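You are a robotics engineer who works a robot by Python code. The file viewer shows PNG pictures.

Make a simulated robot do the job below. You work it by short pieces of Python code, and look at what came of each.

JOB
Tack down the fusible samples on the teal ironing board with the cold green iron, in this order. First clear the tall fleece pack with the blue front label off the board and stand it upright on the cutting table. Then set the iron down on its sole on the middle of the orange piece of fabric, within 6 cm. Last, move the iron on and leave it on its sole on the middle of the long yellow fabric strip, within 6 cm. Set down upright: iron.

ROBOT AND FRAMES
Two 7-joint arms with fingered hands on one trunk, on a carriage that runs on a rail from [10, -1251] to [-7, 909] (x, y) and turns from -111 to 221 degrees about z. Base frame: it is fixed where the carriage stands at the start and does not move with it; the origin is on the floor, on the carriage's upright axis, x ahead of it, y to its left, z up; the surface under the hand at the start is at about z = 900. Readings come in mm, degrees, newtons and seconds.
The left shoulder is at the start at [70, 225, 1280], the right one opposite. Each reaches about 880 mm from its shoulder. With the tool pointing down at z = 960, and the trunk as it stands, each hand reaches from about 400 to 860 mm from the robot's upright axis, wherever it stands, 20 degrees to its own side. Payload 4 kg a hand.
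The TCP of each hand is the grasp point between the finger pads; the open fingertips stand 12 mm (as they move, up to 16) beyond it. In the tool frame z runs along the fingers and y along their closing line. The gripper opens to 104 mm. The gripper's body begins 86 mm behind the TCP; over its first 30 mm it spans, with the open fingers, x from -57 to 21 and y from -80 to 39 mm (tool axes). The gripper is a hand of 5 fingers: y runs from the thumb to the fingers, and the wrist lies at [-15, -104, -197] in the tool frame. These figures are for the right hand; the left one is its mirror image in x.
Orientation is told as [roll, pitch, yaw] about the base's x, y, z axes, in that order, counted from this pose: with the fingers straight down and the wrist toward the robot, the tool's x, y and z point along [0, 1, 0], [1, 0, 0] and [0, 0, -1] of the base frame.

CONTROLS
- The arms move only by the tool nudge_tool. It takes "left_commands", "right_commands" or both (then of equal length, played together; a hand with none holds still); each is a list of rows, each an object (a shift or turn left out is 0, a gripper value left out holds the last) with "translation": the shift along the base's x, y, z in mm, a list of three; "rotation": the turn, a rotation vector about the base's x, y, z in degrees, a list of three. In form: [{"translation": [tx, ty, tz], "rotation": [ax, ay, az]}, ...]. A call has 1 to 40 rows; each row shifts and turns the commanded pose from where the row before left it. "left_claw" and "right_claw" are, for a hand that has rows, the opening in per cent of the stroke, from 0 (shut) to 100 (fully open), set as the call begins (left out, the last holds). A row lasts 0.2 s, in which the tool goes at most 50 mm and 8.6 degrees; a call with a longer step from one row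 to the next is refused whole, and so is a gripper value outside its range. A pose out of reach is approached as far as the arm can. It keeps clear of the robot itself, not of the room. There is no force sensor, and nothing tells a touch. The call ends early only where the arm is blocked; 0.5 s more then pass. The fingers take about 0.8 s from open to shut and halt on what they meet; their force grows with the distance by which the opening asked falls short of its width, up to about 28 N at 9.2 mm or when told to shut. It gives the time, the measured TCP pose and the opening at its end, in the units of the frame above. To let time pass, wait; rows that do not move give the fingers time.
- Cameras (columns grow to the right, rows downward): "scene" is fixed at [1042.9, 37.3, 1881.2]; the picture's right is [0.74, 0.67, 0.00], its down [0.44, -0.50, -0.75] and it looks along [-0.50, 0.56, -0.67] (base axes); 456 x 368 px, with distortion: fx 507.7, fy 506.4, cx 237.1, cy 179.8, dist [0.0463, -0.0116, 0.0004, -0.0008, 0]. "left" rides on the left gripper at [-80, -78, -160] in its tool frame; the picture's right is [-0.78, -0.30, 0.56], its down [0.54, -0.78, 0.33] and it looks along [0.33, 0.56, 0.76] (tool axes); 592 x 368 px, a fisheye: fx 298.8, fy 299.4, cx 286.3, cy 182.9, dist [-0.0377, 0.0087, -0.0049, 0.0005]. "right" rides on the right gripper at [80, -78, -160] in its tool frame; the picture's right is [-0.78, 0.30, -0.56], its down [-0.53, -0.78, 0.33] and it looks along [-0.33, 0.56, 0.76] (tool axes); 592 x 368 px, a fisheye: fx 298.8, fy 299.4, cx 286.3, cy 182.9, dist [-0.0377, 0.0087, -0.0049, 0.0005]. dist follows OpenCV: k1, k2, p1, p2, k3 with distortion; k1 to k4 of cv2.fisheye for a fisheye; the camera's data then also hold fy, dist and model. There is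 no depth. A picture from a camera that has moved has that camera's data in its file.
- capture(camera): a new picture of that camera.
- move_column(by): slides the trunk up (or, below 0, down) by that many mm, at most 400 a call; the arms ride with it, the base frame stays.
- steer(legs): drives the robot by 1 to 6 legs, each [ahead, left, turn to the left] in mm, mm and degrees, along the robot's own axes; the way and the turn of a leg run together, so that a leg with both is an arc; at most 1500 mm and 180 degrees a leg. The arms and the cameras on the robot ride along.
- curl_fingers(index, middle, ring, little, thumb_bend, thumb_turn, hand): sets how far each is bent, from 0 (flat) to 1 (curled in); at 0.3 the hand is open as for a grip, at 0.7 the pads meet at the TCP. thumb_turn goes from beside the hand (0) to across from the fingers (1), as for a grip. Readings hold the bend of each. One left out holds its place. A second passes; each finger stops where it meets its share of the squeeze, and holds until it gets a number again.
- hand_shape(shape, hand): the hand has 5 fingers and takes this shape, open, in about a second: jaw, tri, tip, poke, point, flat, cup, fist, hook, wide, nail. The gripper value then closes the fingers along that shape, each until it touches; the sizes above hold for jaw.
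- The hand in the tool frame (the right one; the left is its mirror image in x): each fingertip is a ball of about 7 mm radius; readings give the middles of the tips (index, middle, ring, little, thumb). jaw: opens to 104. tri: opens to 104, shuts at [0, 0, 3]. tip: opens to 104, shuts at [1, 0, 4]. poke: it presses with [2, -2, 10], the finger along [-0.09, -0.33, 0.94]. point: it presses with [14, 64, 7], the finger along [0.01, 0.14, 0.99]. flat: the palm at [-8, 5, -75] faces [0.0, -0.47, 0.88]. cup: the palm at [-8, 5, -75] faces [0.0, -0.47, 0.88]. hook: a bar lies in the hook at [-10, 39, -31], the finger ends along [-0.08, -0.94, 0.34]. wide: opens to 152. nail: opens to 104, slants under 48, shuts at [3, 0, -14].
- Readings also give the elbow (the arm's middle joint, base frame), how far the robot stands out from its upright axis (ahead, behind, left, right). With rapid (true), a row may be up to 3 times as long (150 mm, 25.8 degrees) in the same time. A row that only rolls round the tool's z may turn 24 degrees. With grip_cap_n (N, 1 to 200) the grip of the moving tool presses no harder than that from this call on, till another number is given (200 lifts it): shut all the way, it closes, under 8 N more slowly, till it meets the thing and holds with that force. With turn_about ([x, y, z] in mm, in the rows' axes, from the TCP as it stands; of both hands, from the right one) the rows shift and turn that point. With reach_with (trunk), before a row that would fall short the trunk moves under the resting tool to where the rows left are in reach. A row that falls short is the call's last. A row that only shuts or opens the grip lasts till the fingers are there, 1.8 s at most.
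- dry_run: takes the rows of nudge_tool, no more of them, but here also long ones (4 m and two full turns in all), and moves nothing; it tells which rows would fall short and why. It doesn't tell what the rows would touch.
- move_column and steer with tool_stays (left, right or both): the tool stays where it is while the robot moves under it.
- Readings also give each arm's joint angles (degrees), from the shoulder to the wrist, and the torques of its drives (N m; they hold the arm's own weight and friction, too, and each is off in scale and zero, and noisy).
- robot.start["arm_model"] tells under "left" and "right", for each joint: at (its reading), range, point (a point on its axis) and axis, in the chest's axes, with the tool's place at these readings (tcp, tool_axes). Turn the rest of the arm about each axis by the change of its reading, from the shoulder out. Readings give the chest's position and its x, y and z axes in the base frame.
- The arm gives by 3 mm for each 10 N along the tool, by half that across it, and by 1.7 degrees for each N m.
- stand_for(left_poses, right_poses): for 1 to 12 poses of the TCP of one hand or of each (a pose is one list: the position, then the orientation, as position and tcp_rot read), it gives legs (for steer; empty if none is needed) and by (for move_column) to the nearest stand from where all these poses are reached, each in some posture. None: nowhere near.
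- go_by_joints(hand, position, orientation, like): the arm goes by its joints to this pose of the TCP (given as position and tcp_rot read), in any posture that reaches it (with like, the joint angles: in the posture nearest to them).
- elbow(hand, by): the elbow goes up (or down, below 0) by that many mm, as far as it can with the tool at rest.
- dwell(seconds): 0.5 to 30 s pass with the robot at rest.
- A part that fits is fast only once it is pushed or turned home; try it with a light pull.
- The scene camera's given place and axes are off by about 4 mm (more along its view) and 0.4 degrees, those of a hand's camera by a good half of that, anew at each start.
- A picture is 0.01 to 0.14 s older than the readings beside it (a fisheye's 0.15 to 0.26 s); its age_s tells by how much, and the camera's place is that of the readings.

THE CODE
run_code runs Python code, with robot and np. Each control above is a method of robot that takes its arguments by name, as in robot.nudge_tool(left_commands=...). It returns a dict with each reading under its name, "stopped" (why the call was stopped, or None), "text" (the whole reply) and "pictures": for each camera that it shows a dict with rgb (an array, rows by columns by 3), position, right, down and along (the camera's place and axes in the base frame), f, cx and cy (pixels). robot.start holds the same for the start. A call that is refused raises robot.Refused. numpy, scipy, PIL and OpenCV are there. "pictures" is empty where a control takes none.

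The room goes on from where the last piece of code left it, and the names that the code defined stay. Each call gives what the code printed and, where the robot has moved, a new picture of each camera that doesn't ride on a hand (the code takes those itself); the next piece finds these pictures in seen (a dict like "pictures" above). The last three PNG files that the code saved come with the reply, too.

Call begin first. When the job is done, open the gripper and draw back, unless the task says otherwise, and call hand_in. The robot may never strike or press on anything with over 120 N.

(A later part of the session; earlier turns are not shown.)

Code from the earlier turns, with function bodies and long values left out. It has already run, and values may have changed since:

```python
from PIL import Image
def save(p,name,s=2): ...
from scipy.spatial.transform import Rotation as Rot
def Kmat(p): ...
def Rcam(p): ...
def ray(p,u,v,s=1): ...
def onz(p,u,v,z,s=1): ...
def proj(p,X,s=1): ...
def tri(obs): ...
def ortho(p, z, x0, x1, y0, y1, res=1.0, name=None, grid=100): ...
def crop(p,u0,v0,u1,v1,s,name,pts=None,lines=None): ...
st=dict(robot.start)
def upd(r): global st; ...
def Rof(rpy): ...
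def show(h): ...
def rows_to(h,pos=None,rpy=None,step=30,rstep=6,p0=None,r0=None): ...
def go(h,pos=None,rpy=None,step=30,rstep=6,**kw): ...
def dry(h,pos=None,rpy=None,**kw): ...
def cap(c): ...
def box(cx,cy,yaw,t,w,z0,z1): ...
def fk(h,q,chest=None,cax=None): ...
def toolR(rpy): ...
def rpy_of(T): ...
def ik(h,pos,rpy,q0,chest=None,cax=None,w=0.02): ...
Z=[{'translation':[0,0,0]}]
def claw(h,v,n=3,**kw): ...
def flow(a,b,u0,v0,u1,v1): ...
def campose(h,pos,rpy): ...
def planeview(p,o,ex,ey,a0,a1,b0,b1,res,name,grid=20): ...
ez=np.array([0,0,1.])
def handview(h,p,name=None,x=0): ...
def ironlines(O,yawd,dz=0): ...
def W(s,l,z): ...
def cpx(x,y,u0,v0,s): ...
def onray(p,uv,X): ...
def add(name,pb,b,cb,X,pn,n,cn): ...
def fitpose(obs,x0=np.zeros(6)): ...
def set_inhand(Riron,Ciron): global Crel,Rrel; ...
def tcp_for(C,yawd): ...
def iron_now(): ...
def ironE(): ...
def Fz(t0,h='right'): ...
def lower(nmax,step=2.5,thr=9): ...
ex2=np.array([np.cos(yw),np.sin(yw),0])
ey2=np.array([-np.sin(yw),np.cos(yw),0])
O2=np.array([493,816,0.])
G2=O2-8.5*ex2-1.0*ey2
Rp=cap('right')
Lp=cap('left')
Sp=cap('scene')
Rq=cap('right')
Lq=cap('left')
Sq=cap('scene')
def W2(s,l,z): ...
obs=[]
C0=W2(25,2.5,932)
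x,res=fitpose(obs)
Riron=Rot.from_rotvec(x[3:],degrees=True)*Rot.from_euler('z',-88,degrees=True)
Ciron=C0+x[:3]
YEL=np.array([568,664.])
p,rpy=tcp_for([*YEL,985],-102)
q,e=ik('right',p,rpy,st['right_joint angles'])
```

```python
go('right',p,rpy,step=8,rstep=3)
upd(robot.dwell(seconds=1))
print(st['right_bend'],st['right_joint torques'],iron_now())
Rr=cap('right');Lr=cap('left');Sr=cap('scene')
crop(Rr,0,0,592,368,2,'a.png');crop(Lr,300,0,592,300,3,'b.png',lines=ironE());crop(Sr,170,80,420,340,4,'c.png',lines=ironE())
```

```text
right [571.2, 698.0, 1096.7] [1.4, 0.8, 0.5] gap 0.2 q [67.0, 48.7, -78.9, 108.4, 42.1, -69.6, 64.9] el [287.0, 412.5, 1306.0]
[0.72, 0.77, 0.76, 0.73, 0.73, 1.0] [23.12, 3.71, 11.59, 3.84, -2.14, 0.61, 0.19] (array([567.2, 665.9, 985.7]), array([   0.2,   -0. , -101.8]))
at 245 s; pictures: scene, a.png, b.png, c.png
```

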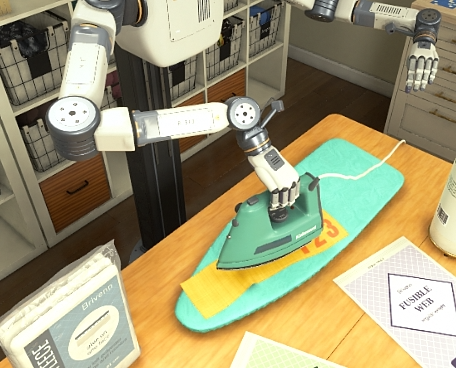

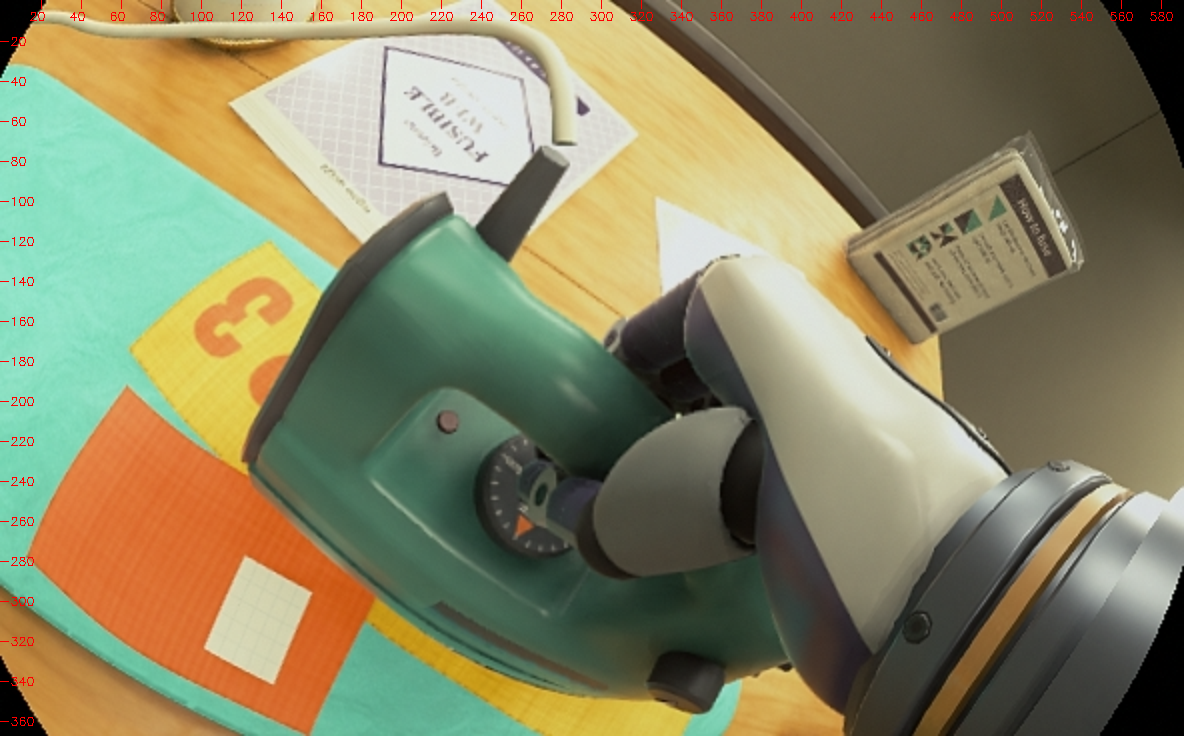

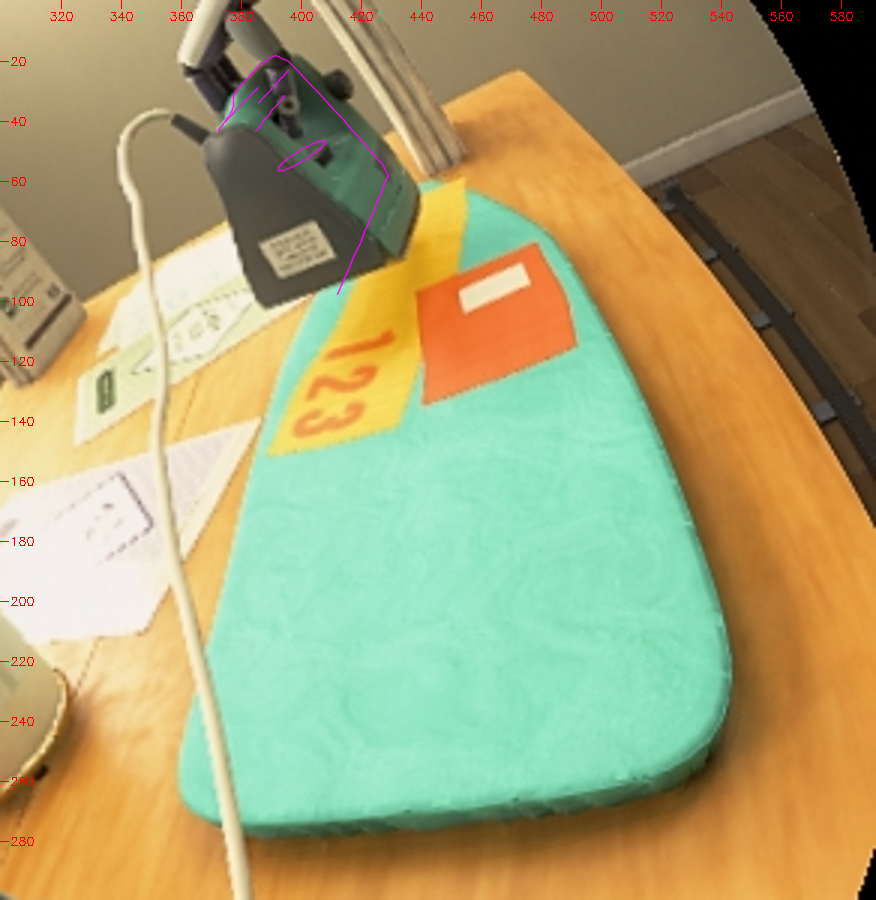

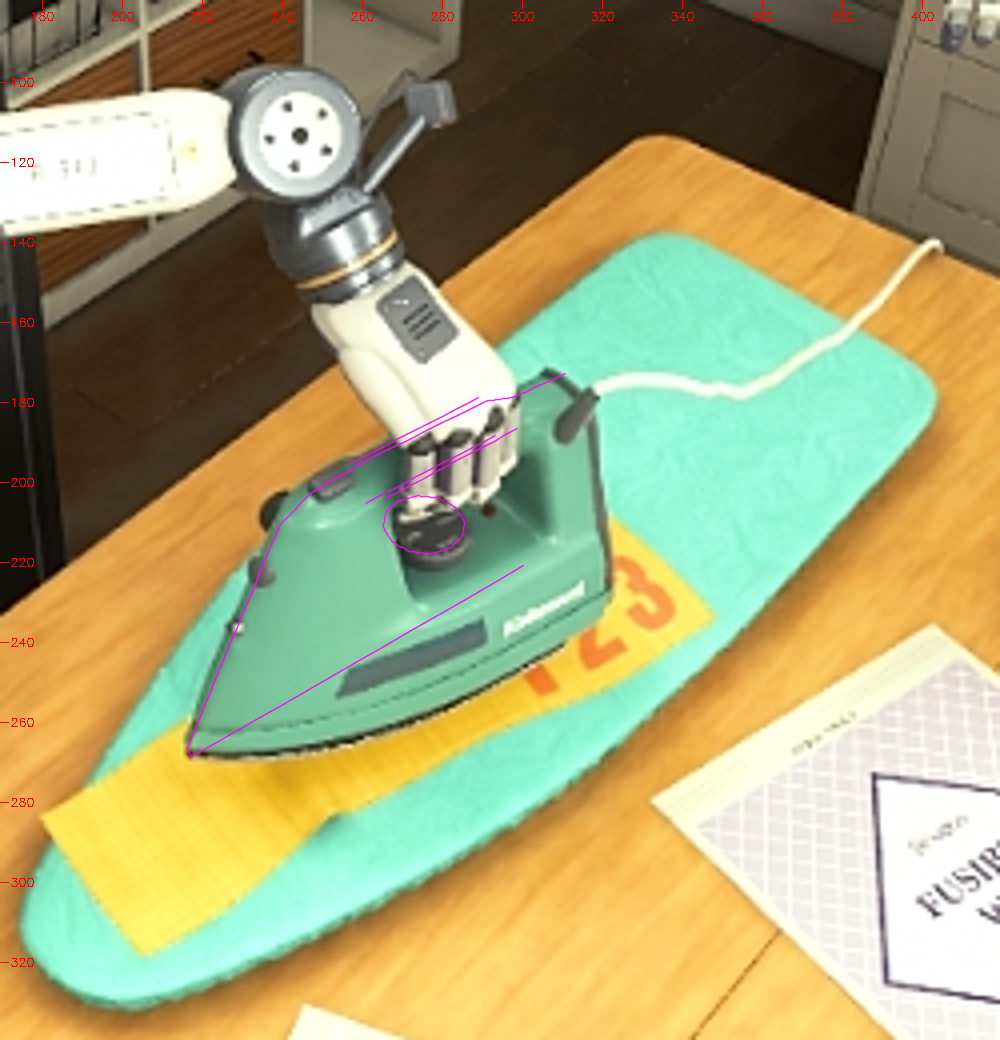

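```python
go('right',np.array(p)+[0,0,-40],rpy,step=6)
print(iron_now(),st['right_joint torques'])
lower(9,step=2.2,thr=5)
Rs=cap('right');Ls=cap('left');Ss=cap('scene')
crop(Rs,0,0,592,368,2,'a.png');crop(Ls,340,0,520,180,5,'b.png',lines=ironE());crop(Ss,190,150,360,320,6,'c.png',lines=ironE())
```

```text
right [572.8, 693.8, 1055.5] [1.6, 1.2, -0.1] gap 0.2 q [63.5, 47.8, -80.7, 105.5, 38.3, -65.8, 66.5] el [283.2, 417.1, 1293.7]
(array([568.1, 662.2, 944.6]), array([-3.000e-01,  1.000e-01, -1.024e+02])) [22.86, 4.4, 11.25, 4.91, -1.96, 0.6, 0.14]
(array([566.9, 663.2, 942.1]), array([ 1.000e-01, -3.000e-01, -1.026e+02])) [571.4, 695.8, 1052.7] 0.8 [22.12, 4.35, 10.78, 4.56, -2.08, 0.53, 0.07]
(array([566.9, 661.4, 939.8]), array([ 1.000e-01, -3.000e-01, -1.026e+02])) [571.4, 694.0, 1050.4] 0.3 [22.16, 4.34, 11.11, 4.95, -2.07, 0.72, 0.07]
(array([567.4, 662.2, 937.7]), array([ 1.000e-01, -3.000e-01, -1.026e+02])) [571.9, 694.8, 1048.3] 0.7 [21.92, 4.64, 10.9, 4.72, -2.09, 0.73, 0.09]
(array([567.2, 661.7, 935.5]), array([ 1.000e-01, -3.000e-01, -1.026e+02])) [571.7, 694.3, 1046.1] 0.5 [22.18, 3.75, 11.14, 4.31, -2.07, 0.65, 0.12]
(array([566.7, 661.1, 934.5]), array([  -0. ,   -0.4, -102.6])) [571.3, 693.7, 1045.1] 2.0 [22.08, 3.95, 10.21, 4.78, -1.77, 0.57, 0.04]
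(array([567.4, 661.5, 933.5]), array([   0.2,   -0.2, -102.6])) [571.5, 693.9, 1044.2] 8.0 [18.78, 3.71, 8.28, 4.05, -1.31, 0.23, 0.03]
at 257 s; pictures: scene, a.png, b.png, c.png
```

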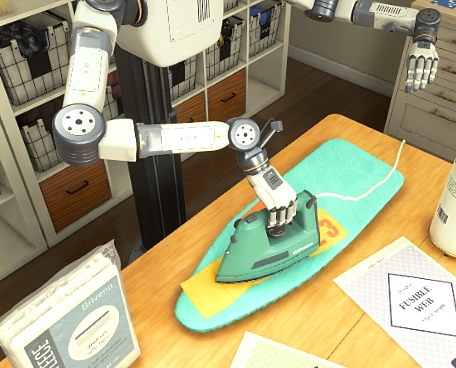

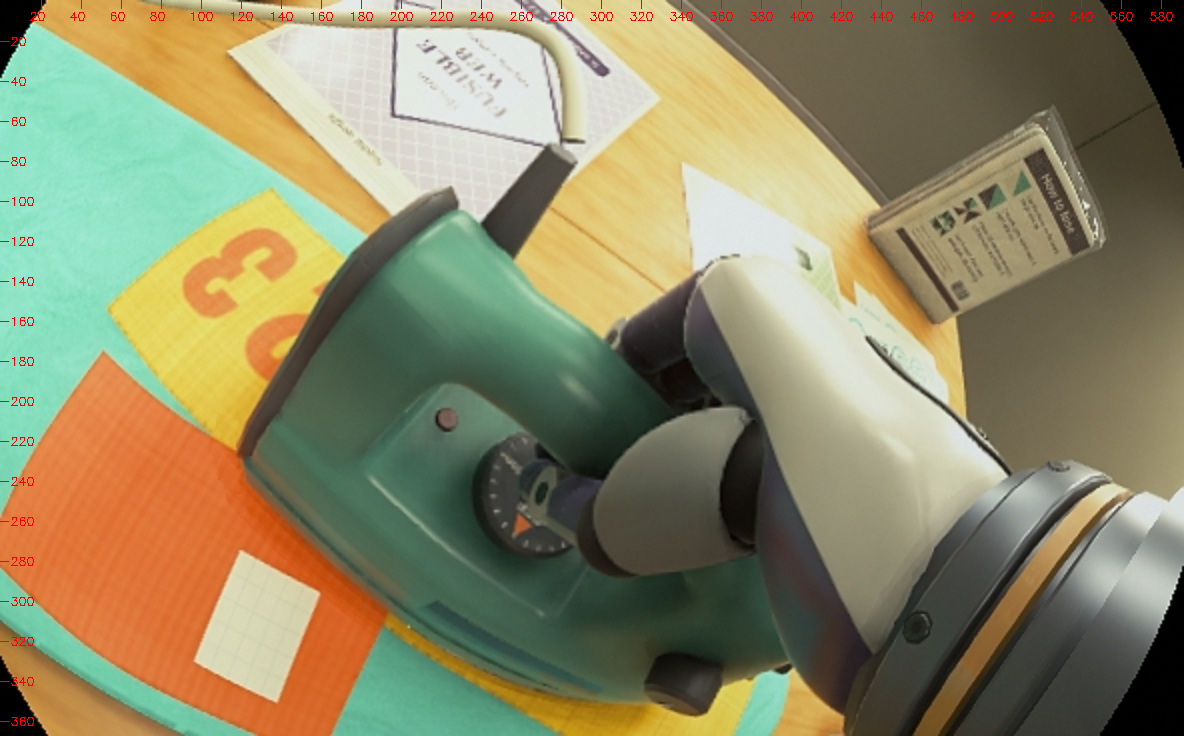

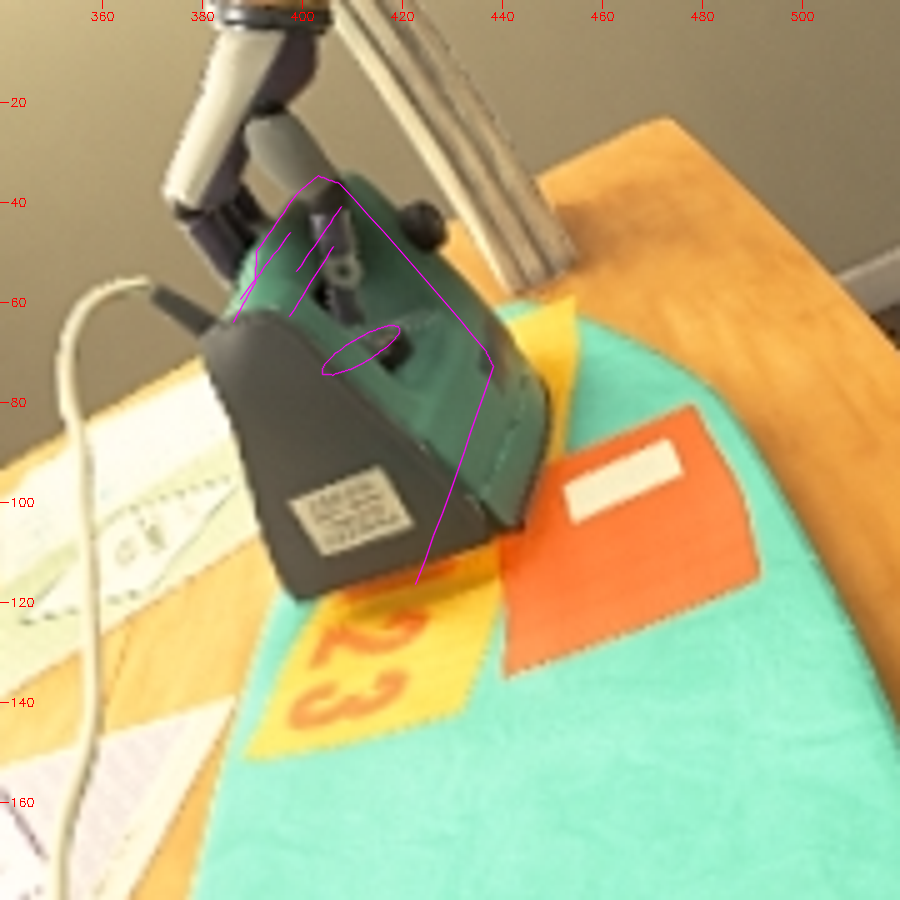

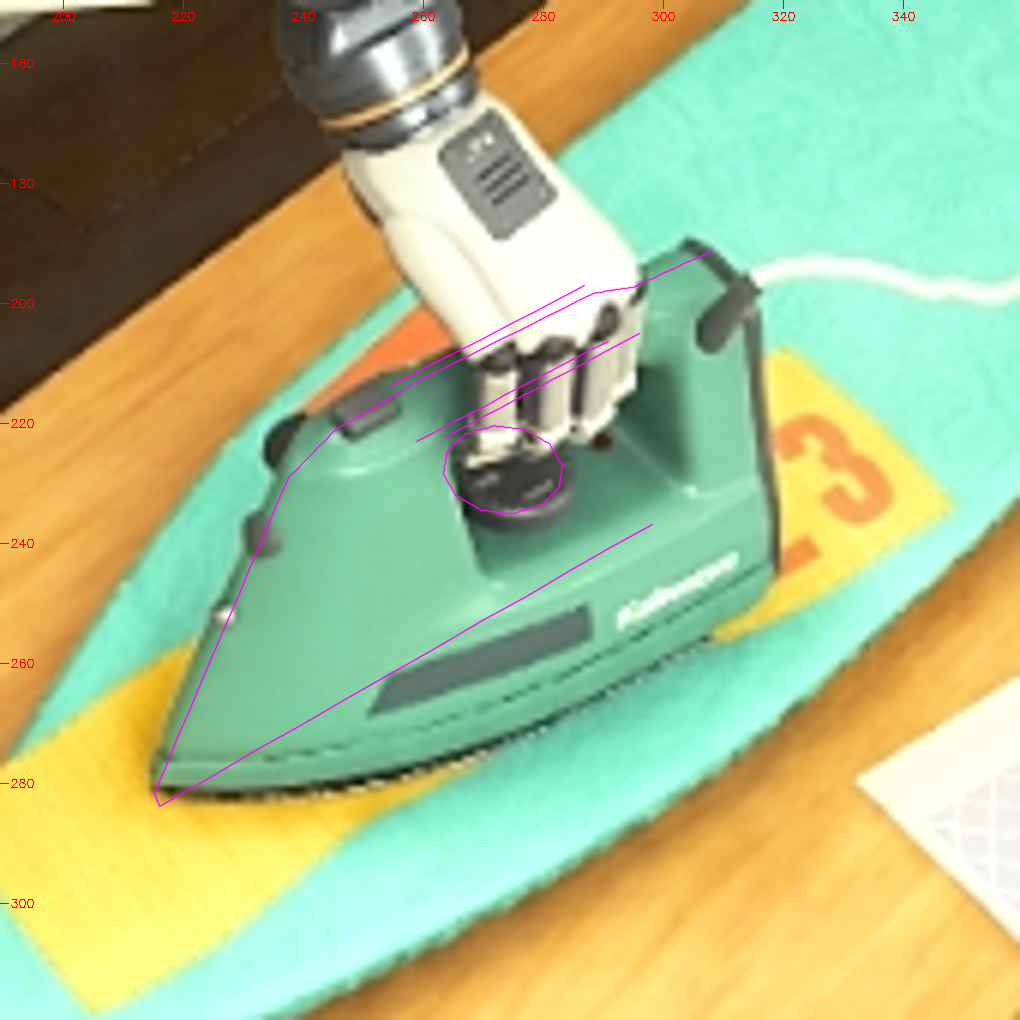

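```python
upd(robot.nudge_tool(right_commands=[{'translation':[0,0,2.5]}]*2+Z*3,right_claw=60)); show('right'); print(st['right_bend'],st['right_joint torques'])
Rt=cap('right')
claw('right',100,n=3)
go('right',np.array(st['right_position'])+[0,0,95],None,step=15)
Ru=cap('right')
go('right',[480,720,1300],[0,0,10],step=25)
upd(robot.dwell(seconds=2))
Rv=cap('right');Lv=cap('left');Sv=cap('scene')
yw=np.radians(-101); ex3=np.array([np.cos(yw),np.sin(yw),0]); ey3=np.array([-np.sin(yw),np.cos(yw),0]); O3=np.array([567.4,662,0.])-25*ex3
ims=[planeview(p_,O3+[0,0,1079],ex3,ey3,-120,130,-60,60,0.3,None) for p_ in (Ru,Rt)]
Image.fromarray(np.vstack(ims)).save('a.png')
crop(Rv,0,0,592,368,2,'b.png');crop(Sv,0,0,456,368,3,'c.png')
```

```text
right [571.5, 695.4, 1047.1] [0.9, 1.0, -0.2] gap 62.5 q [62.5, 47.1, -80.9, 104.6, 36.8, -65.7, 66.6] el [283.2, 420.2, 1286.1]
[0.46, 0.46, 0.46, 0.46, 0.46, 0.99] [15.53, 2.97, 6.46, 3.36, -0.72, 0.38, 0.01]
right [571.5, 695.6, 1047.1] [0.9, 1.0, -0.2] gap 97.9 q [62.5, 47.1, -80.9, 104.6, 36.8, -65.7, 66.7] el [283.2, 420.2, 1286.1]
[0.31, 0.3, 0.3, 0.3, 0.33, 0.97] [[6.2, 56.8, 3.2], [-10.9, 59.2, 4.2], [-27.2, 58.5, -0.2], [-43.3, 56.7, -18.4], [0.0, -58.6, 2.3]] [15.59, 3.53, 6.57, 3.17, -0.75, 0.31, 0.04]
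right [571.6, 696.0, 1141.6] [0.9, 1.0, -0.2] gap 97.9 q [71.2, 49.0, -77.0, 110.0, 46.8, -74.5, 63.6] el [288.1, 412.8, 1328.6]
right [481.4, 720.5, 1299.4] [0.2, -0.2, 10.1] gap 97.9 q [86.4, 52.8, -66.4, 126.8, 67.8, -90.1, 60.2] el [283.3, 396.1, 1398.1]
at 277 s; pictures: scene, a.png, b.png, c.png
```

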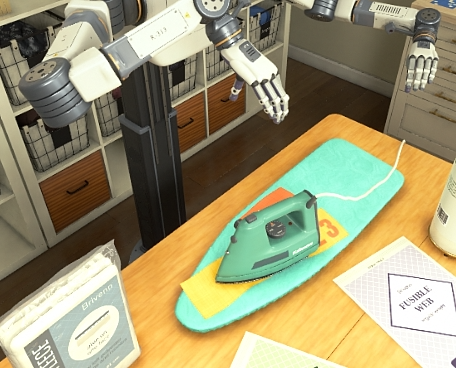

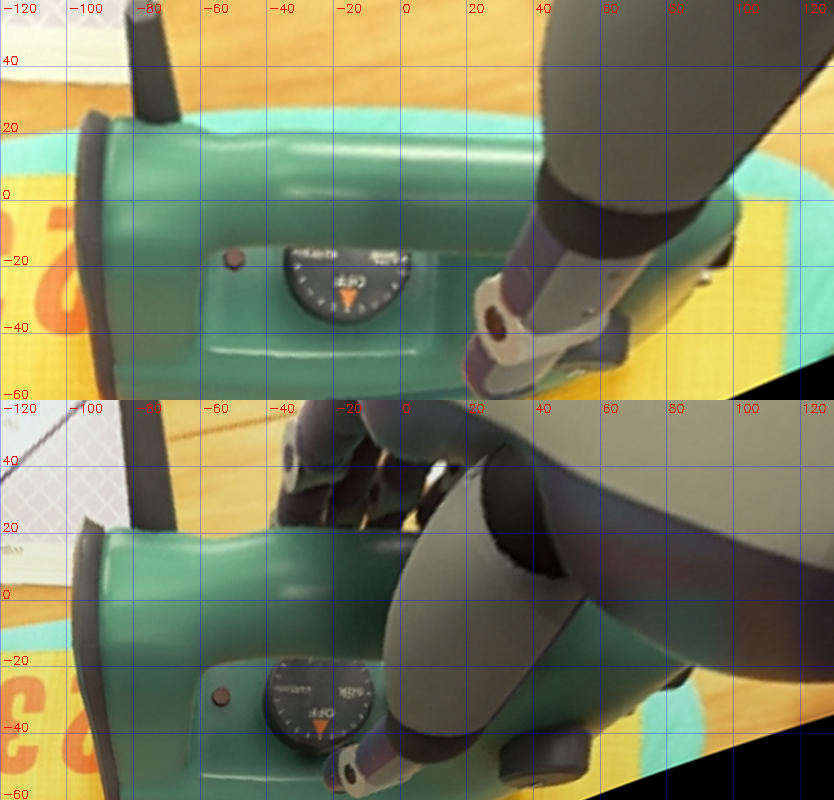

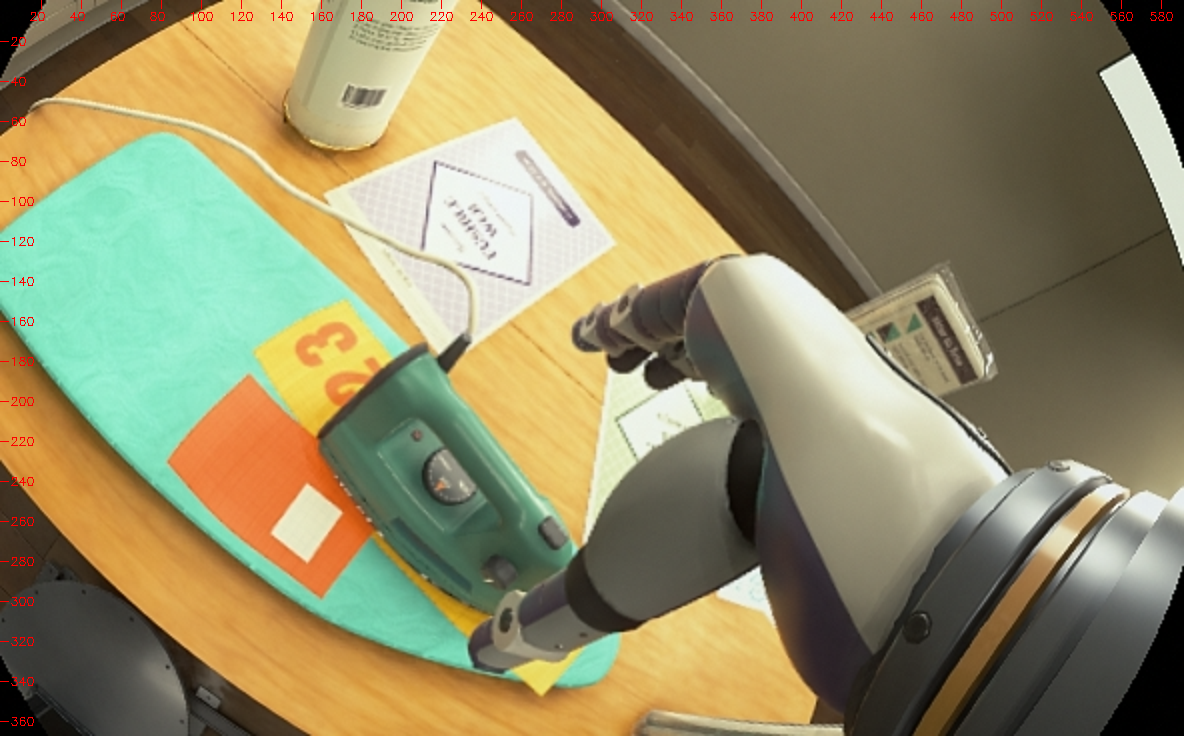

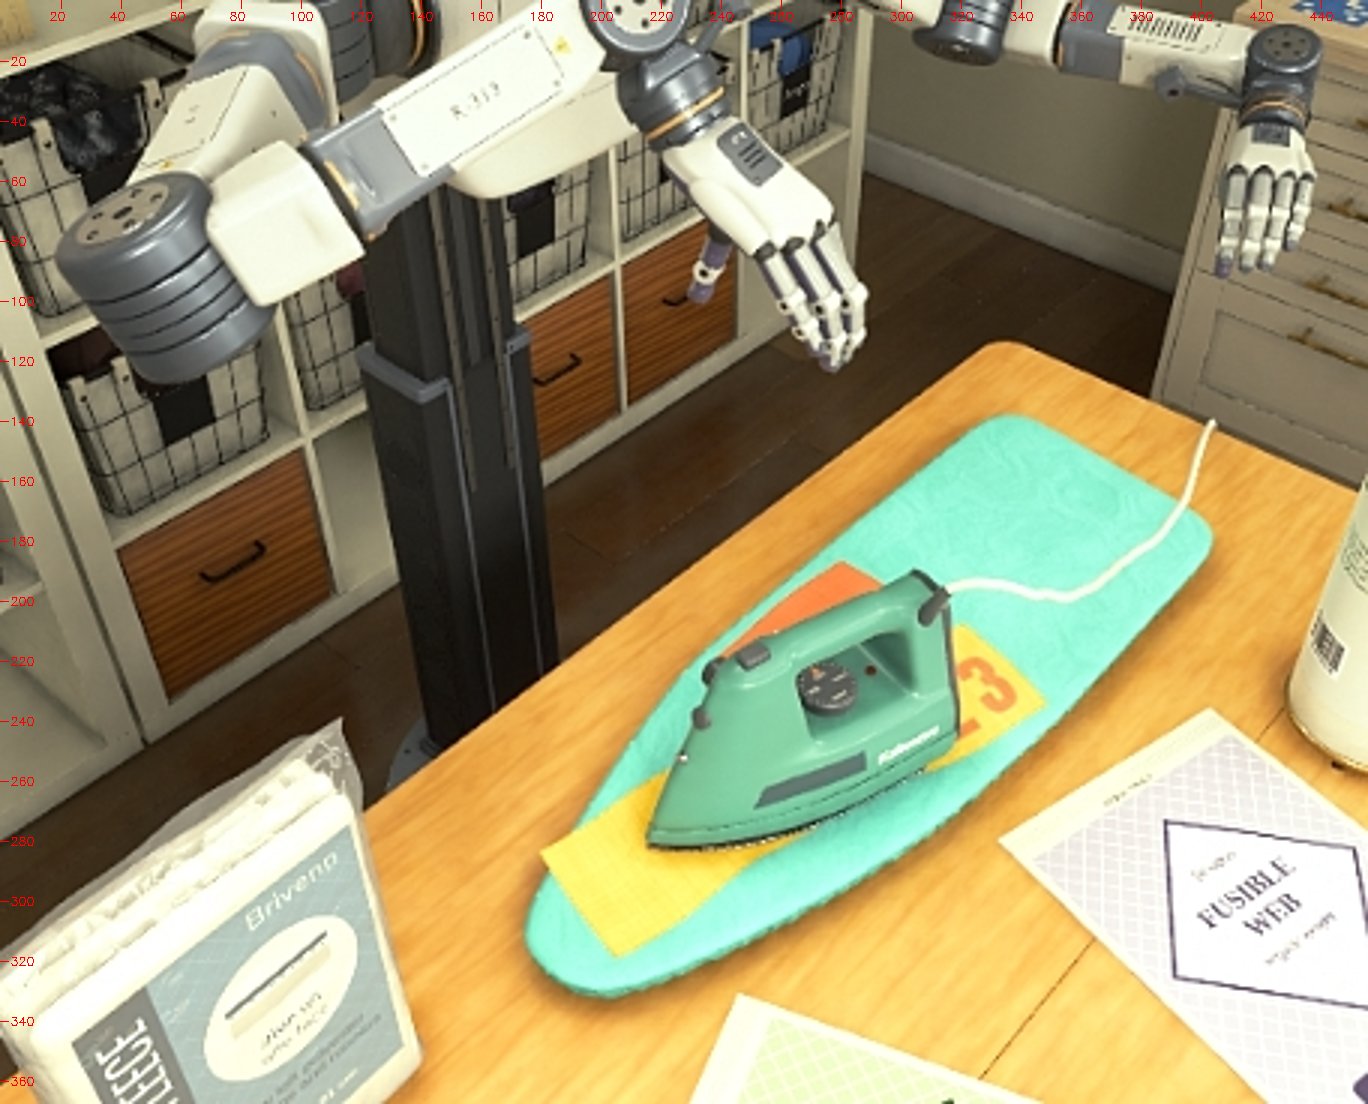

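```python
go('left',[500,1290,1280],[0,-28,-60],step=25)
upd(robot.dwell(seconds=3))
Rw=cap('right');Lw=cap('left');Sw=cap('scene')
ys=np.array([onz(Sw,u,v,932,3) for u,v in [(541,852),(617,956),(1046,706),(965,625)]]); nose=onz(Sw,647,848,935,3)
c=nose[:2]-136*ex3[:2]; print('strip middle',ys.mean(0).round(),'iron middle',c.round(),'off by',np.linalg.norm(c-ys.mean(0)[:2]).round())
E2=box(502,208,3,52,196,900,1202)
crop(Sw,0,0,456,368,3,'a.png',lines=E2+ironlines(O3,-102,2),pts=[ys.mean(0)]);crop(Lw,250,0,592,300,3,'b.png',lines=E2)
print(flow(Sv,Sw,210,185,325,290),flow(Sv,Sw,10,250,130,360))
```

```text
left [499.6, 1289.5, 1279.4] [-0.4, -28.2, -59.6] gap 94.7 q [20.2, 75.9, -5.3, 88.2, 132.6, -71.0, -62.8] el [109.4, 1435.4, 1326.6]
strip middle [578. 670. 932.] iron middle [560. 665.] off by 18.0
(array([-0.  ,  0.01], dtype=float32), 1.0) (array([-0., -0.], dtype=float32), 1.0)
at 286 s; pictures: scene, a.png, b.png
```

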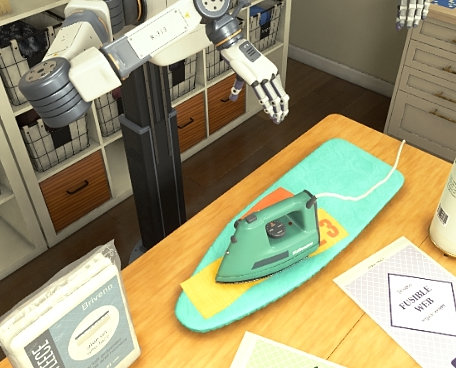

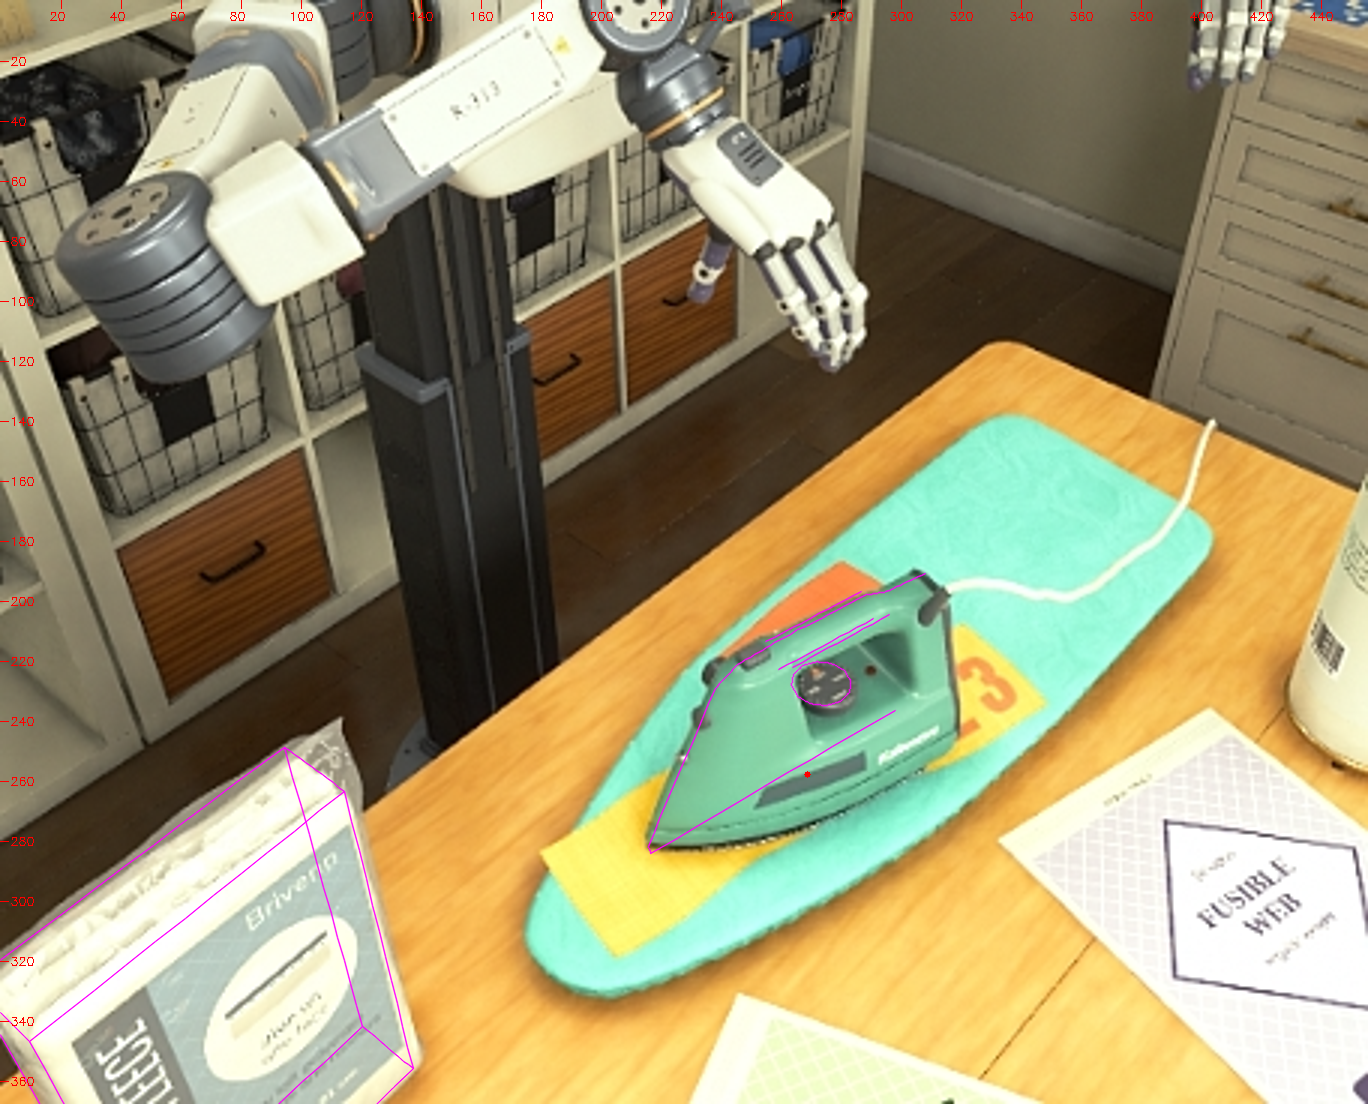

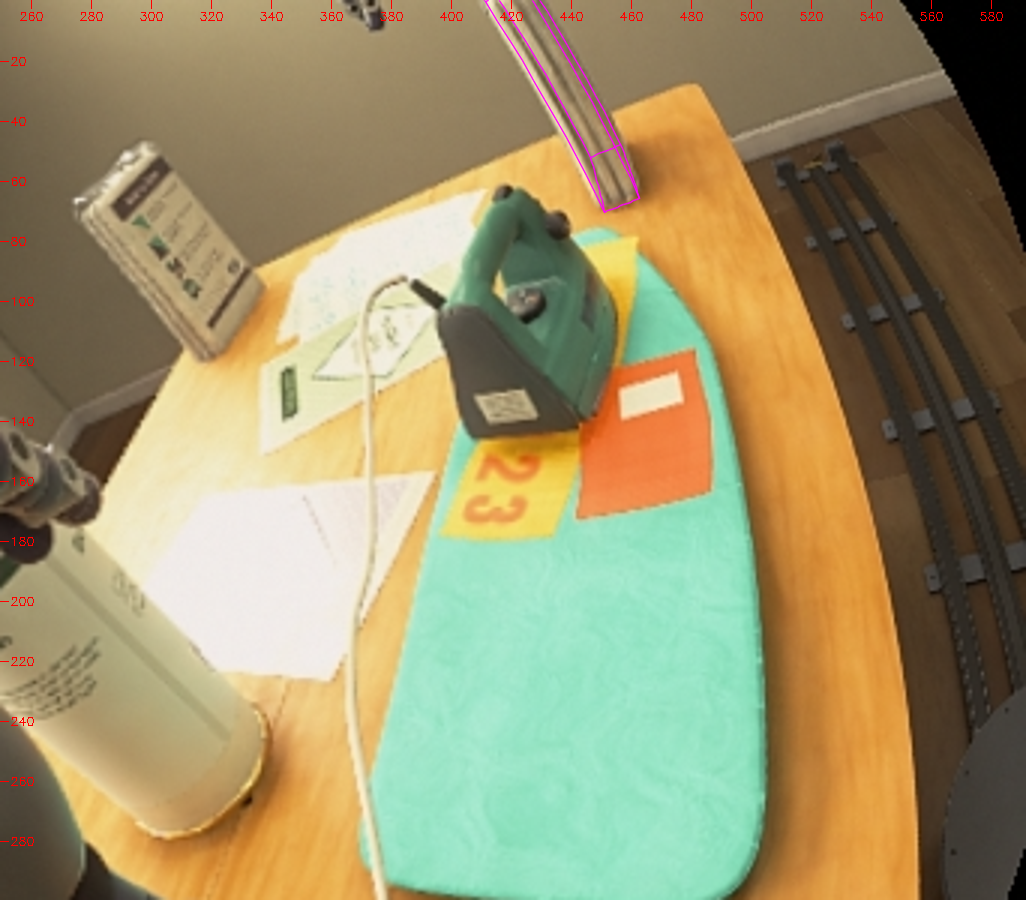

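Request:
hand_in()

```text
Handed in.
```

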